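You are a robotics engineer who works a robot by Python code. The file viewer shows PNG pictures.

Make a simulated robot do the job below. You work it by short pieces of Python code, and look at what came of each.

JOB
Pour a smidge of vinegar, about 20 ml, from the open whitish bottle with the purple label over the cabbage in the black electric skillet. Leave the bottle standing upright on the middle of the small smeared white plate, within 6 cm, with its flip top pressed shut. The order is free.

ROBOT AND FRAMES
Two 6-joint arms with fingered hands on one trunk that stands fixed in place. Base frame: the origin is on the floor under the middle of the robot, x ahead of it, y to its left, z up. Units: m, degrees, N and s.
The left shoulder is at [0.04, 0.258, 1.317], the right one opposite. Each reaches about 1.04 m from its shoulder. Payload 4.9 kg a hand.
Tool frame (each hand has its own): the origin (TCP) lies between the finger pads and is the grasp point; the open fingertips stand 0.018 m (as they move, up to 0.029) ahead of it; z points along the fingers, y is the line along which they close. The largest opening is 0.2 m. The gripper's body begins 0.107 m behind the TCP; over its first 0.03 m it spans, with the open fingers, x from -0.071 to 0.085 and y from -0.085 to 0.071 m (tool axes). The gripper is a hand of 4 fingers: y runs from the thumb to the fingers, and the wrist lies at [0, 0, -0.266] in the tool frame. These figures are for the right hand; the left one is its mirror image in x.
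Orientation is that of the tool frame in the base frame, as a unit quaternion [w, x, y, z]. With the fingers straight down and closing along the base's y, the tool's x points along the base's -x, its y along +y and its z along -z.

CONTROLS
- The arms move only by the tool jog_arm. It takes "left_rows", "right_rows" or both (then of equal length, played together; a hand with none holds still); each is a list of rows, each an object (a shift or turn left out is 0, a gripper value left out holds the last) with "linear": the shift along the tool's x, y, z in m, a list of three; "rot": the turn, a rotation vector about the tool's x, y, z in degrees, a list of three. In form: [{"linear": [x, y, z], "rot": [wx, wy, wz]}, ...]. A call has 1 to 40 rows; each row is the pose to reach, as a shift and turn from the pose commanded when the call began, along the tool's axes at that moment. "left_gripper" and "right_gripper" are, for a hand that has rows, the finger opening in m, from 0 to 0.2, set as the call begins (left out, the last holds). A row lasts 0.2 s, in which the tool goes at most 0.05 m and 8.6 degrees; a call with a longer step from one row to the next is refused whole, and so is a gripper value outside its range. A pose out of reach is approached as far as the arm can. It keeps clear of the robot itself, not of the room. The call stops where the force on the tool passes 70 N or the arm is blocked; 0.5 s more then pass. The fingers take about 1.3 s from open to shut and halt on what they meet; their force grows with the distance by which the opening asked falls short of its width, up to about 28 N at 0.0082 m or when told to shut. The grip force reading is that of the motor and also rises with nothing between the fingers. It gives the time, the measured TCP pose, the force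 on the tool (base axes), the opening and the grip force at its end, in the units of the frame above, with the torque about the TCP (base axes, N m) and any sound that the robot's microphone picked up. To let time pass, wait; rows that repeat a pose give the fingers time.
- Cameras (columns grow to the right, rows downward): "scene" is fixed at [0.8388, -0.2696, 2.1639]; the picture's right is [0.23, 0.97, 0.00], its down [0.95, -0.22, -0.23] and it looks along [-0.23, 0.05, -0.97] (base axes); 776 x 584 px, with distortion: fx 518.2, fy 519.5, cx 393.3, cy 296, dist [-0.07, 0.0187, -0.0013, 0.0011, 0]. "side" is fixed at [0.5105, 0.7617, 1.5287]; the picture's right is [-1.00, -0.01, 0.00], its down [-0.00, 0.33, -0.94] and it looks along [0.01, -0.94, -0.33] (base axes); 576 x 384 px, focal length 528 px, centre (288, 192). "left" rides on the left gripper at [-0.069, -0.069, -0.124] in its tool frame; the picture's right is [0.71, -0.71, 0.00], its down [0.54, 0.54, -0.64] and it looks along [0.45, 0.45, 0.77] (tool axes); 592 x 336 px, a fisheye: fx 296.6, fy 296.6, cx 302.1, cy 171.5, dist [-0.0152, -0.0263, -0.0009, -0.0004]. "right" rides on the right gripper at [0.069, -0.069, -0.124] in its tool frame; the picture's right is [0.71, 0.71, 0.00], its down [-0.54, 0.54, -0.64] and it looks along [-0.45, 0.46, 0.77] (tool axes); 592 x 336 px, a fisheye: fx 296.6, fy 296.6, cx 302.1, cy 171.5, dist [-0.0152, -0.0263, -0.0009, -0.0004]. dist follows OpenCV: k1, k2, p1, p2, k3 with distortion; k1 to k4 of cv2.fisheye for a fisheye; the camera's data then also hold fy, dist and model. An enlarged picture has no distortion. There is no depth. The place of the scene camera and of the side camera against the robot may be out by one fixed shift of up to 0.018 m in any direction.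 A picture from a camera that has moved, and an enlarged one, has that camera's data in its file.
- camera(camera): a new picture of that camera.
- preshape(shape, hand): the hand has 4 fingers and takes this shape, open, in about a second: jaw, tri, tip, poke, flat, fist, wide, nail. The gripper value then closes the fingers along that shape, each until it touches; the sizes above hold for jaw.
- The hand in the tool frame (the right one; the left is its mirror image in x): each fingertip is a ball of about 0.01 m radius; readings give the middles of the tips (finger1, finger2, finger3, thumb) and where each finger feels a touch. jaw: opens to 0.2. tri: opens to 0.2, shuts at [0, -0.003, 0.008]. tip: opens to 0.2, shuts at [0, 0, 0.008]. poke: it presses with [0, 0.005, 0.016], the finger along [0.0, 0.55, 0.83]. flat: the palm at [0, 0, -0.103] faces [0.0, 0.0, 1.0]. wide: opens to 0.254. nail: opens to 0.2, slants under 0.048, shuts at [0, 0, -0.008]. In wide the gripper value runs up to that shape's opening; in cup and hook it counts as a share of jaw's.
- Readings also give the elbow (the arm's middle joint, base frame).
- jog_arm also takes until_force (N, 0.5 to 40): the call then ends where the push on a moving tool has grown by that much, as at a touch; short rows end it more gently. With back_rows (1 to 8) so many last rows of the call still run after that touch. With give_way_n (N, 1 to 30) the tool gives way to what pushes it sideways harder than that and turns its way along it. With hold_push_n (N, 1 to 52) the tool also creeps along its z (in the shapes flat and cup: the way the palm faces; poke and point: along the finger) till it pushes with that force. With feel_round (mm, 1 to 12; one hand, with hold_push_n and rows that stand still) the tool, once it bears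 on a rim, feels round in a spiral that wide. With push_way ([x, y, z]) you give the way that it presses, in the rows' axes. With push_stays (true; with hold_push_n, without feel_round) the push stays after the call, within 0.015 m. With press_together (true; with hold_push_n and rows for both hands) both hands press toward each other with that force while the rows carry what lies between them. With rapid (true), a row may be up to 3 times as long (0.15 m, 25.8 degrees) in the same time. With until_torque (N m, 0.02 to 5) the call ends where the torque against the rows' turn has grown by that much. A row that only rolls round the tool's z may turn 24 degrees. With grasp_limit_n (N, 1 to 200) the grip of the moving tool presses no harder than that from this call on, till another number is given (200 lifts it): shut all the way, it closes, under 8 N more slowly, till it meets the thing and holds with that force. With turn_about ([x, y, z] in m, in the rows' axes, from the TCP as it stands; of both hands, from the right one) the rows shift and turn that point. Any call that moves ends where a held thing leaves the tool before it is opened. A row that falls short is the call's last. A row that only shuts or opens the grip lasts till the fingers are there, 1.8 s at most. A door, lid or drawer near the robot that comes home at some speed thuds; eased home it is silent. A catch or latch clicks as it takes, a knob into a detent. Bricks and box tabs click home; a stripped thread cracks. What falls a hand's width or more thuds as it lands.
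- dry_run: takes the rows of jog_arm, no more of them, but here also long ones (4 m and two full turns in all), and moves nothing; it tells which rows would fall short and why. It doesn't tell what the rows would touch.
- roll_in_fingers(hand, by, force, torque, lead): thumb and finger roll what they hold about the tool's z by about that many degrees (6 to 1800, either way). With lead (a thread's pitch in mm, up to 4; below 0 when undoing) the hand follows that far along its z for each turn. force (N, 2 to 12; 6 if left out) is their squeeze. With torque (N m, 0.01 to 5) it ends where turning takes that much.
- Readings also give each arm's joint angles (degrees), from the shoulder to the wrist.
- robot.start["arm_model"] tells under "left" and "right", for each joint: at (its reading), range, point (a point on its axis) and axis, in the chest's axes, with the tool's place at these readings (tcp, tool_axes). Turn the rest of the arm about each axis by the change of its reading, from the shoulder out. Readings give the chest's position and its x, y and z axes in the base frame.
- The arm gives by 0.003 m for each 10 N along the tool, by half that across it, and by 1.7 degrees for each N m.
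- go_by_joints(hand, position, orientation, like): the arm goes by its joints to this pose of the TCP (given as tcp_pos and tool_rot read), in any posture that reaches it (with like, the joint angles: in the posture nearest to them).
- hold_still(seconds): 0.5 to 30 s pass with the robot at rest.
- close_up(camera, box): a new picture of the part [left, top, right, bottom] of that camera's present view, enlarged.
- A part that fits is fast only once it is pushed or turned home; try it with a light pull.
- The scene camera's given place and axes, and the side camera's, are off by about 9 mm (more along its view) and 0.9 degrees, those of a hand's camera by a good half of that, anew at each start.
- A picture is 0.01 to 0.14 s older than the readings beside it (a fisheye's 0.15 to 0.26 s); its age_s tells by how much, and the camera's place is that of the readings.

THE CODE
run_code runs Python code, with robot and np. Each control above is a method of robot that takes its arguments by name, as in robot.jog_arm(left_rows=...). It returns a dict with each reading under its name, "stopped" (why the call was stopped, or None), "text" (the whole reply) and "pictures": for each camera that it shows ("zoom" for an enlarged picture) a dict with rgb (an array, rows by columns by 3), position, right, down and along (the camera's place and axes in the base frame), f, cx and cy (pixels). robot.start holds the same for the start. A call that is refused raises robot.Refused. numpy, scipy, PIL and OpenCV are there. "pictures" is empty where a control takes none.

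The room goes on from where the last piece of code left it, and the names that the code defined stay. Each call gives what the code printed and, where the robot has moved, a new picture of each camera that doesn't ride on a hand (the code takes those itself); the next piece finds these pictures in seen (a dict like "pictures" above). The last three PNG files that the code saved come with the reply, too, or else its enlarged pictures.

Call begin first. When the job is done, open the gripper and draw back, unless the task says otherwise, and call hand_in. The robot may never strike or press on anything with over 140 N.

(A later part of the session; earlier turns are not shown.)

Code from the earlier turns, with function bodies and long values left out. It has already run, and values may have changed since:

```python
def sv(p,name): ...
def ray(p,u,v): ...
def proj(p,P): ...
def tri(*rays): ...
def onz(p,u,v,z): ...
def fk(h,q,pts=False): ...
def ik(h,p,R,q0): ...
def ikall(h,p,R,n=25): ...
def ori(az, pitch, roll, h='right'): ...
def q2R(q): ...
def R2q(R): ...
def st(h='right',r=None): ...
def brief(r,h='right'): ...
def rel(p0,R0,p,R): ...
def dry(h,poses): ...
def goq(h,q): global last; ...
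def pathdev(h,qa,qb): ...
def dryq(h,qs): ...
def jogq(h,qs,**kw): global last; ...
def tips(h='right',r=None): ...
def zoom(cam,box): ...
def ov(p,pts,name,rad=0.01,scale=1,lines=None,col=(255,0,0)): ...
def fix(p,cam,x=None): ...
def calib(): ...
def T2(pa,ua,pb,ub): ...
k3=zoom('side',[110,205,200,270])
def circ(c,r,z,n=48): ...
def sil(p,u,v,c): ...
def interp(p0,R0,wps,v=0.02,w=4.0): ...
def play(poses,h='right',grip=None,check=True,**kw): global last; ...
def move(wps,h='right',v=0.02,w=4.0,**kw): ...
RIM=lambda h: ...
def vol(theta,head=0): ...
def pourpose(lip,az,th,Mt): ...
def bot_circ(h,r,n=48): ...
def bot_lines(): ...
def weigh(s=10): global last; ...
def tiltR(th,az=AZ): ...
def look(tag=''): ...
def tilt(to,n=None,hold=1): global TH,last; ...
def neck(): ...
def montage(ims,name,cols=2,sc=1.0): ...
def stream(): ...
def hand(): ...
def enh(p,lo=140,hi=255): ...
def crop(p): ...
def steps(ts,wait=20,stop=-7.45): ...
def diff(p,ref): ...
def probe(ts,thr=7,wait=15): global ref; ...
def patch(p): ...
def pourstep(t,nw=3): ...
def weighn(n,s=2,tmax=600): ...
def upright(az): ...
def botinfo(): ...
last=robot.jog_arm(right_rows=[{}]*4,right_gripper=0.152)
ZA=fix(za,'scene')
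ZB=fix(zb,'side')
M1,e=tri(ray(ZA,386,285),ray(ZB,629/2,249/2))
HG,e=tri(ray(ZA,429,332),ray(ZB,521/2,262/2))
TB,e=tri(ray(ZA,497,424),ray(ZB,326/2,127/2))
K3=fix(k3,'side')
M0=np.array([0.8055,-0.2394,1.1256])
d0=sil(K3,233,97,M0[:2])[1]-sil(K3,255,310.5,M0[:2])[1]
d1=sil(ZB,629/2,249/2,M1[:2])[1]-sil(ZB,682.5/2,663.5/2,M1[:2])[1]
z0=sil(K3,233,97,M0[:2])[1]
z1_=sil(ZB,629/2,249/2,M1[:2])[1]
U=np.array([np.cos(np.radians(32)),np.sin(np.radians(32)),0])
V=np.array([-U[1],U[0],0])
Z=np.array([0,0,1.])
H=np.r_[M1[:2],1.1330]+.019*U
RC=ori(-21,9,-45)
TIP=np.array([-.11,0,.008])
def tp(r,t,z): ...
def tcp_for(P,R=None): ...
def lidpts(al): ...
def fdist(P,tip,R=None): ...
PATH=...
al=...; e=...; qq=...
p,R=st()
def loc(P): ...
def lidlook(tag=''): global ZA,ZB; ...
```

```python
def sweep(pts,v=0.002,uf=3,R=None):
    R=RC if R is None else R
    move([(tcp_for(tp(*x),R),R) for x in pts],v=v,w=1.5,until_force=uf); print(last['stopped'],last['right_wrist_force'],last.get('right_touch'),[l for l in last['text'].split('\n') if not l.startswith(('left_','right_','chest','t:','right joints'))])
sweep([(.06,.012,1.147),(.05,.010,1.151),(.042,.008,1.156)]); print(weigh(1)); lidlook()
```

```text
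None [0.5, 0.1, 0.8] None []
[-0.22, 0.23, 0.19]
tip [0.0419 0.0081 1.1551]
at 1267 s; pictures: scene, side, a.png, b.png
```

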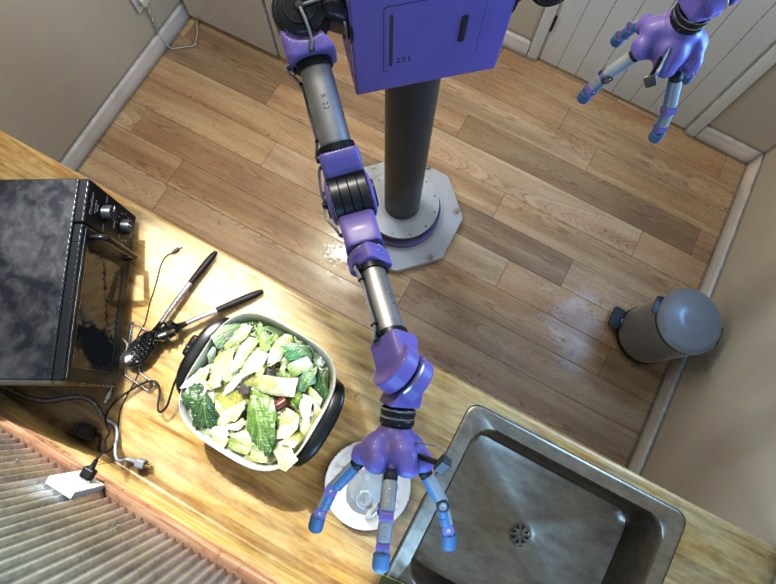

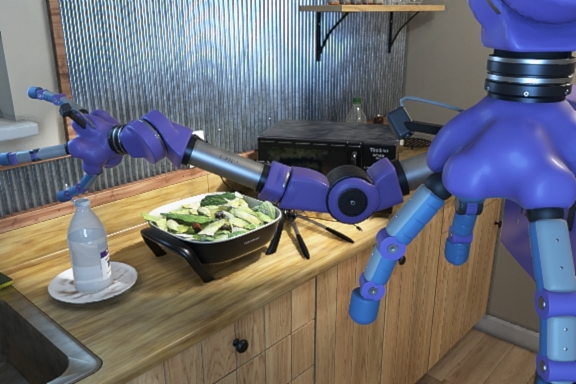

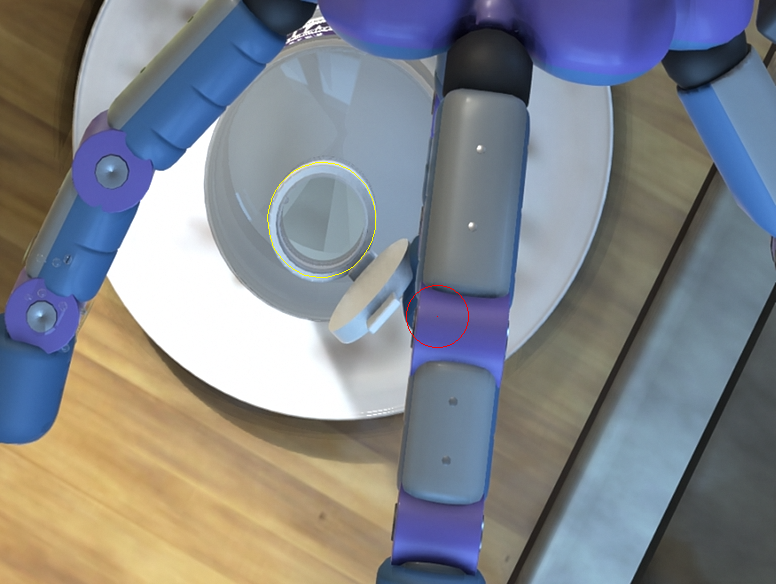

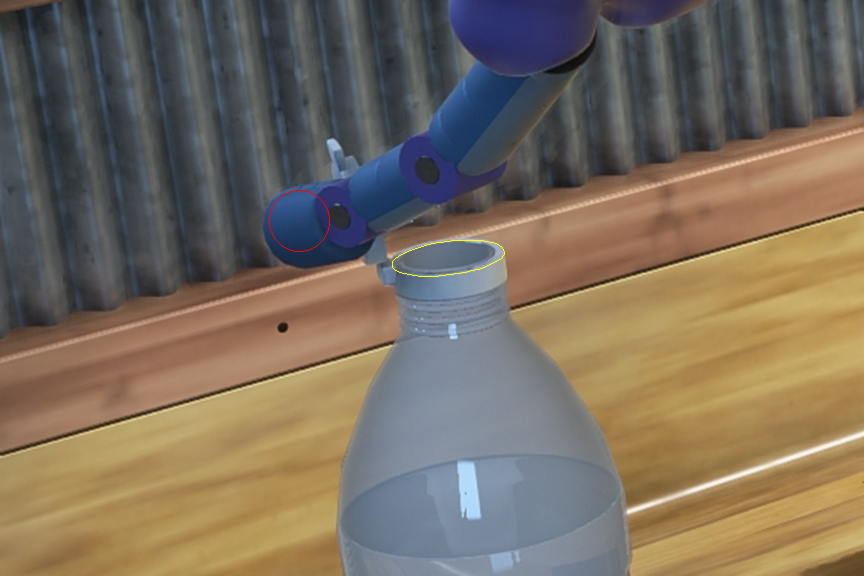

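```python
sweep([(.034,.005,1.159),(.025,.003,1.162),(.015,.001,1.162),(.006,0,1.160)]); print(weigh(1)); lidlook()
```

```text
None [0.0, -0.6, 0.7] None []
[0.12, -0.11, -0.07]
tip [ 0.0062 -0.0011  1.1601]
at 1273 s; pictures: scene, side, a.png, b.png
```

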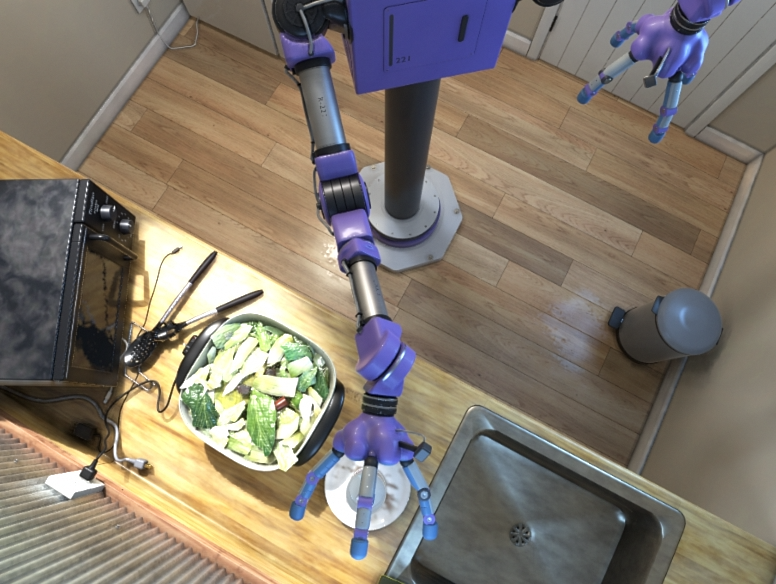

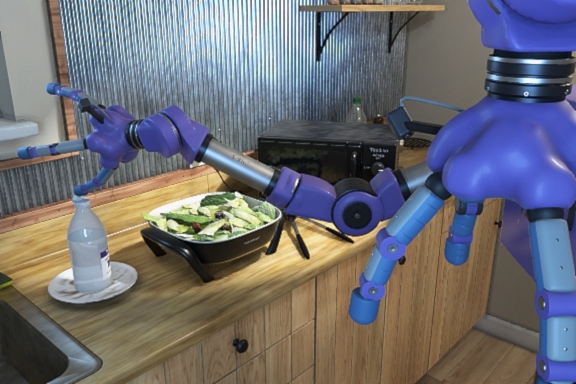

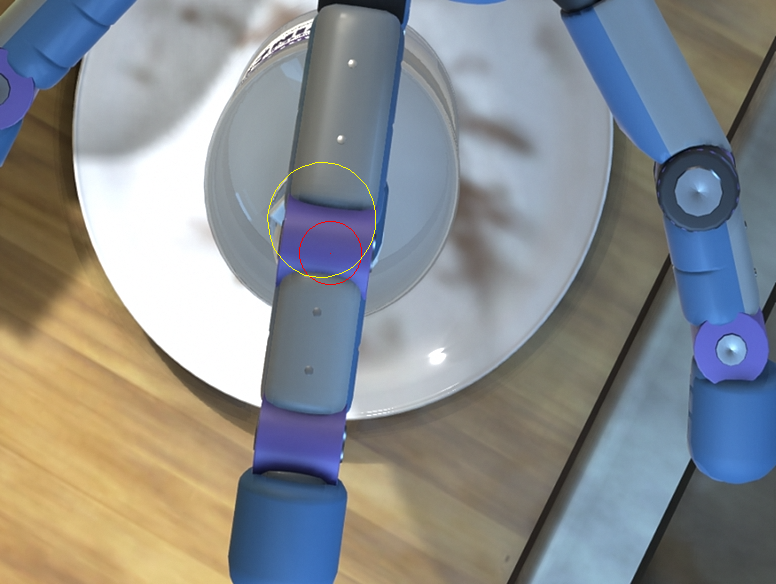

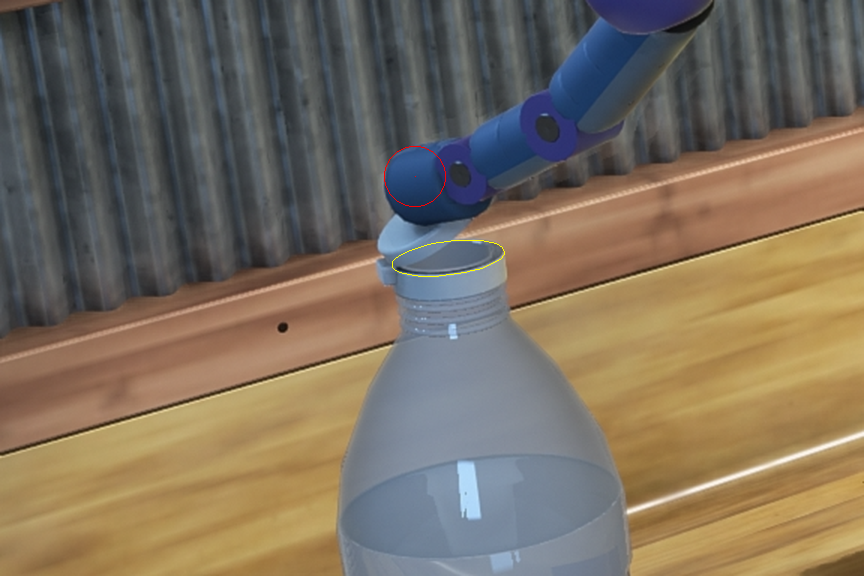

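```python
sweep([(-.004,-.001,1.157)]); 
sweep([(-.004,-.001,1.140)],v=0.001,uf=8); print(weigh(1),last['right_fingertips'],last.get('right_touch')); lidlook()
ov(zoom('side',[50,180,110,220]),[],'c.png',scale=1.5)
```

```text
None [-0.1, -0.2, -0.4] None []
None [-1.3, -0.6, 5.0] [None, None, [-0.116, 0.0, 0.0109], None] ['heard: click']
[-0.18, 0.11, 6.89] [[0.1104, -0.0001, 0.0081], [-0.0002, 0.1101, 0.0079], [-0.109, -0.0004, 0.0091], [-0.0001, -0.1085, 0.0082]] [None, None, [-0.1167, -0.0009, 0.0102], None]
tip [-0.0034 -0.0025  1.1464]
at 1279 s; pictures: scene, side, a.png, b.png, c.png
```

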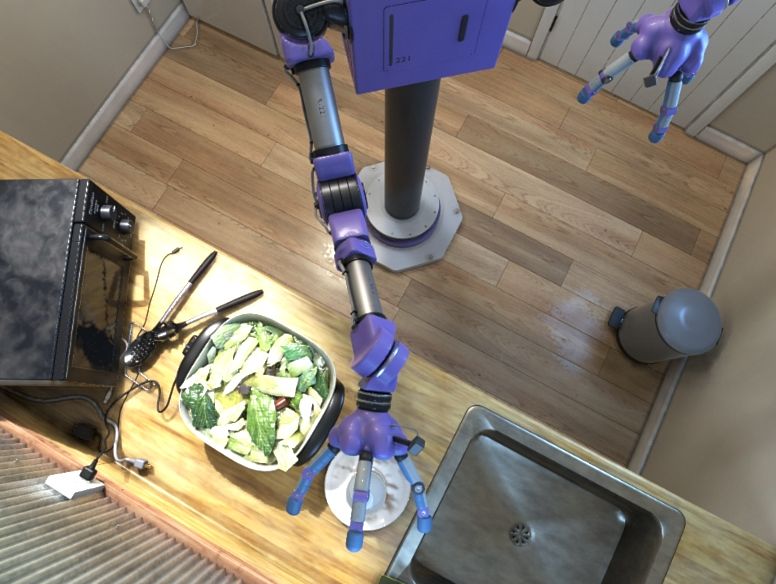

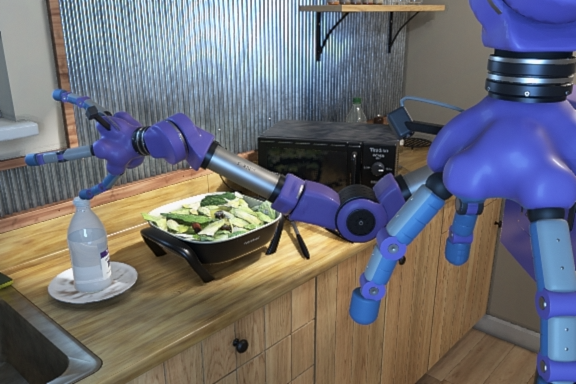

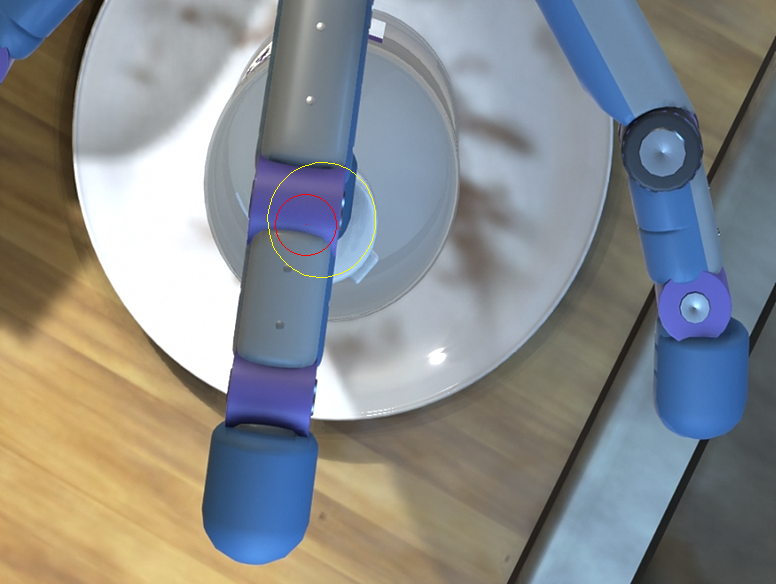

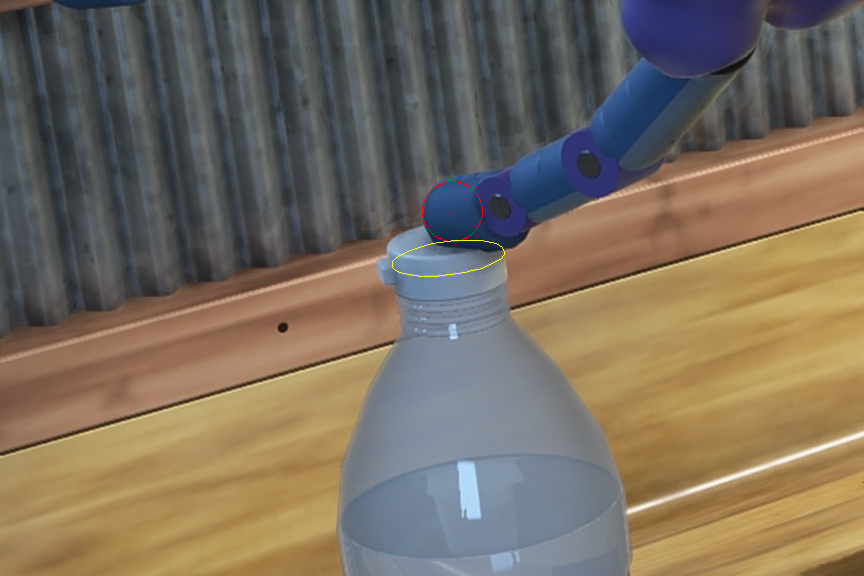

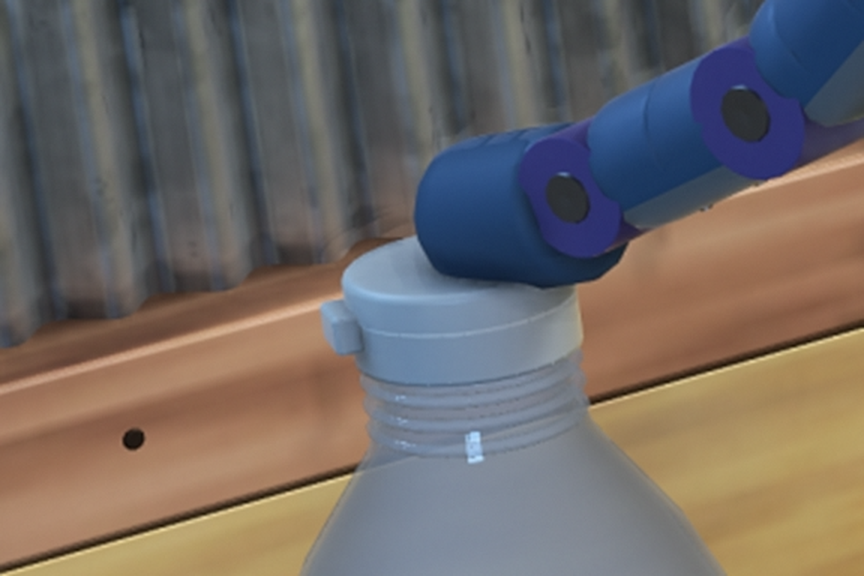

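```python
sweep([(-.004,-.001,1.175)],v=0.003,uf=10)
p,R=st(); move([(p+[-.03,0,.04],R),([.80,-.29,1.36],ori(-8,10,-45)),([.66,-.29,1.38],ori(-3,10,-45))],v=0.015,w=2); brief(last)
weigh(2)
ov(zoom('side',[45,180,117,228]),[],'a.png',scale=1.5)
za=zoom('scene',[160,290,460,545]); ov(fix(za,'scene'),[],'b.png',scale=1.6)
ov(zoom('side',[30,175,300,335]),[],'c.png',scale=2)
```

```text
None [-0.4, 0.9, -0.1] None []
t 1287.2 stopped None
   right_tcp_pos [0.6569, -0.2909, 1.3825]
   right_tool_rot [0.016, 0.766, -0.021, 0.642]
   right_wrist_force [0.1, -0.3, 0.1]
   right_wrist_torque [-0.02, -0.01, -0.06]
   right_gripper_width 0.1994
   right_gripper_force 0.1
   right_fingertips [[0.1104, -0.0001, 0.0081], [-0.0002, 0.1101, 0.0079], [-0.1103, -0.0004, 0.0077], [-0.0004, -0.1096, 0.0083]]
   right_joint angles [37.7, 8.2, 0.0, 132.0, 147.9, 109.2, -118.9]
   right_elbow [0.2972, -0.309, 1.0459]
   right joints allow a turn about the tool's z of [290.0, -50.0]
  > right joints allow a turn about the tool's z of: [290.0, -50.0]
at 1289 s; pictures: scene, side, a.png, b.png, c.png
```

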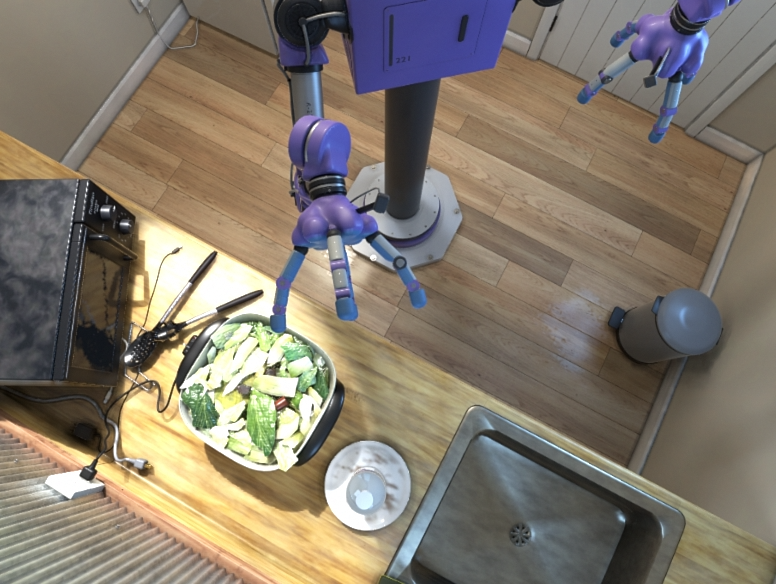

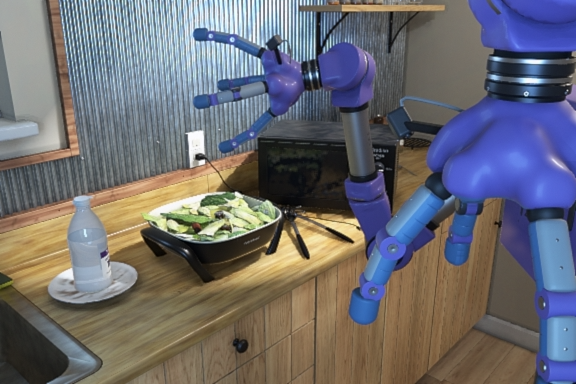

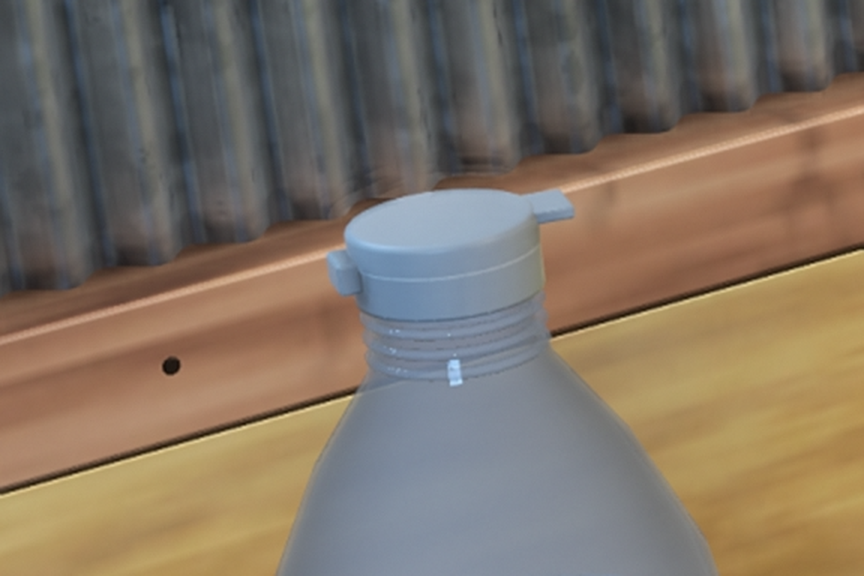

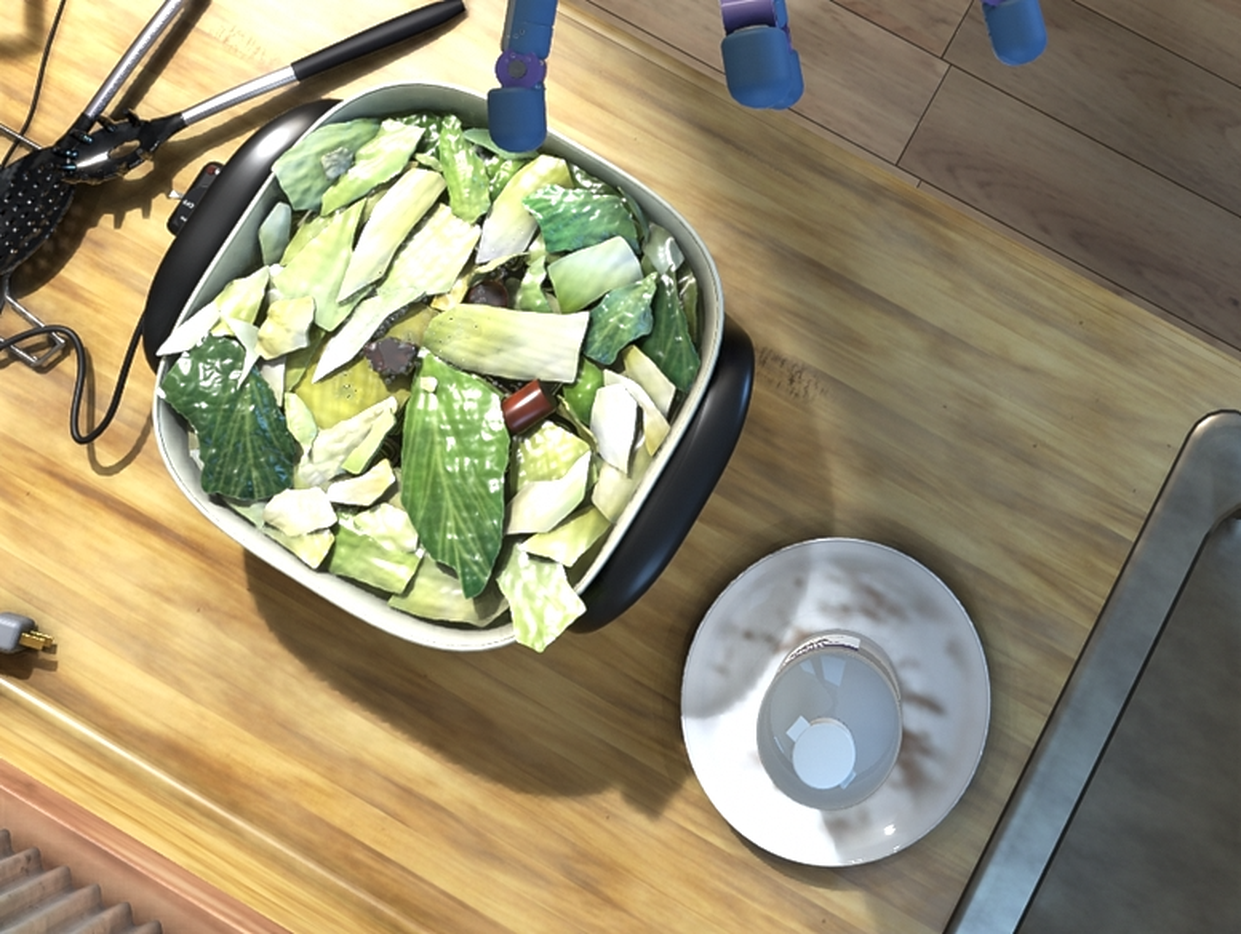

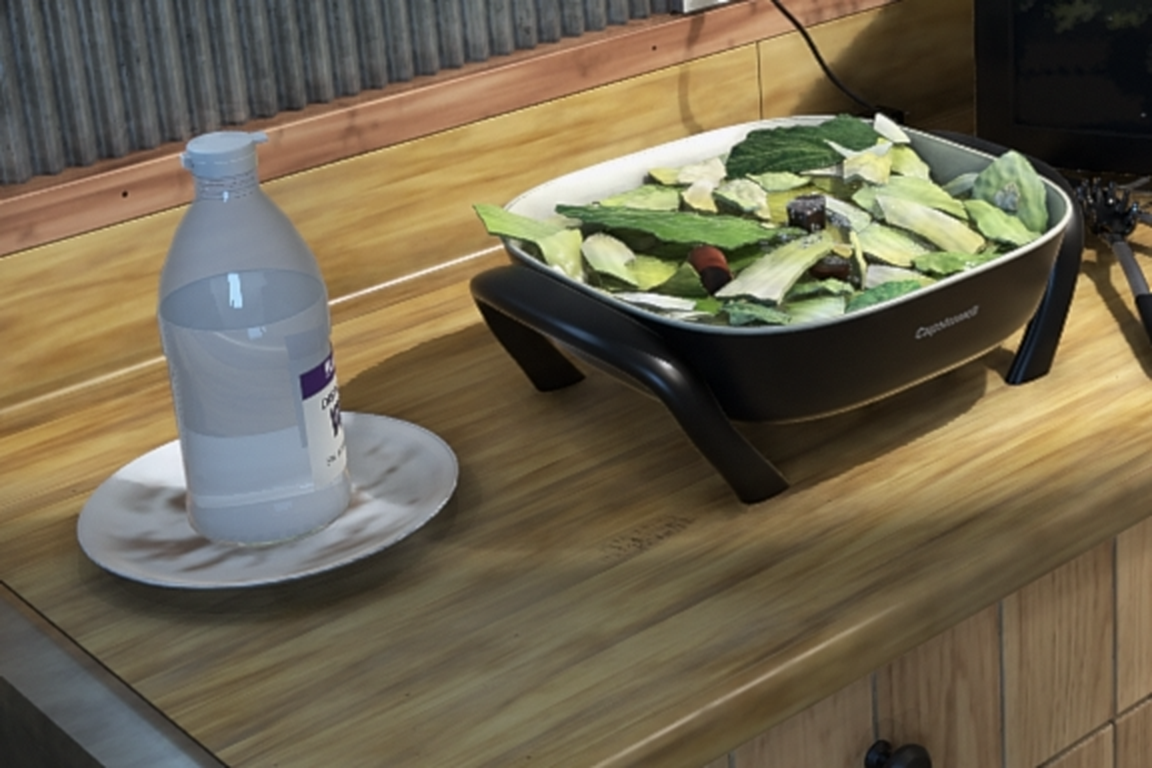

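Request:
hand_in()

```text
Handed in.
```

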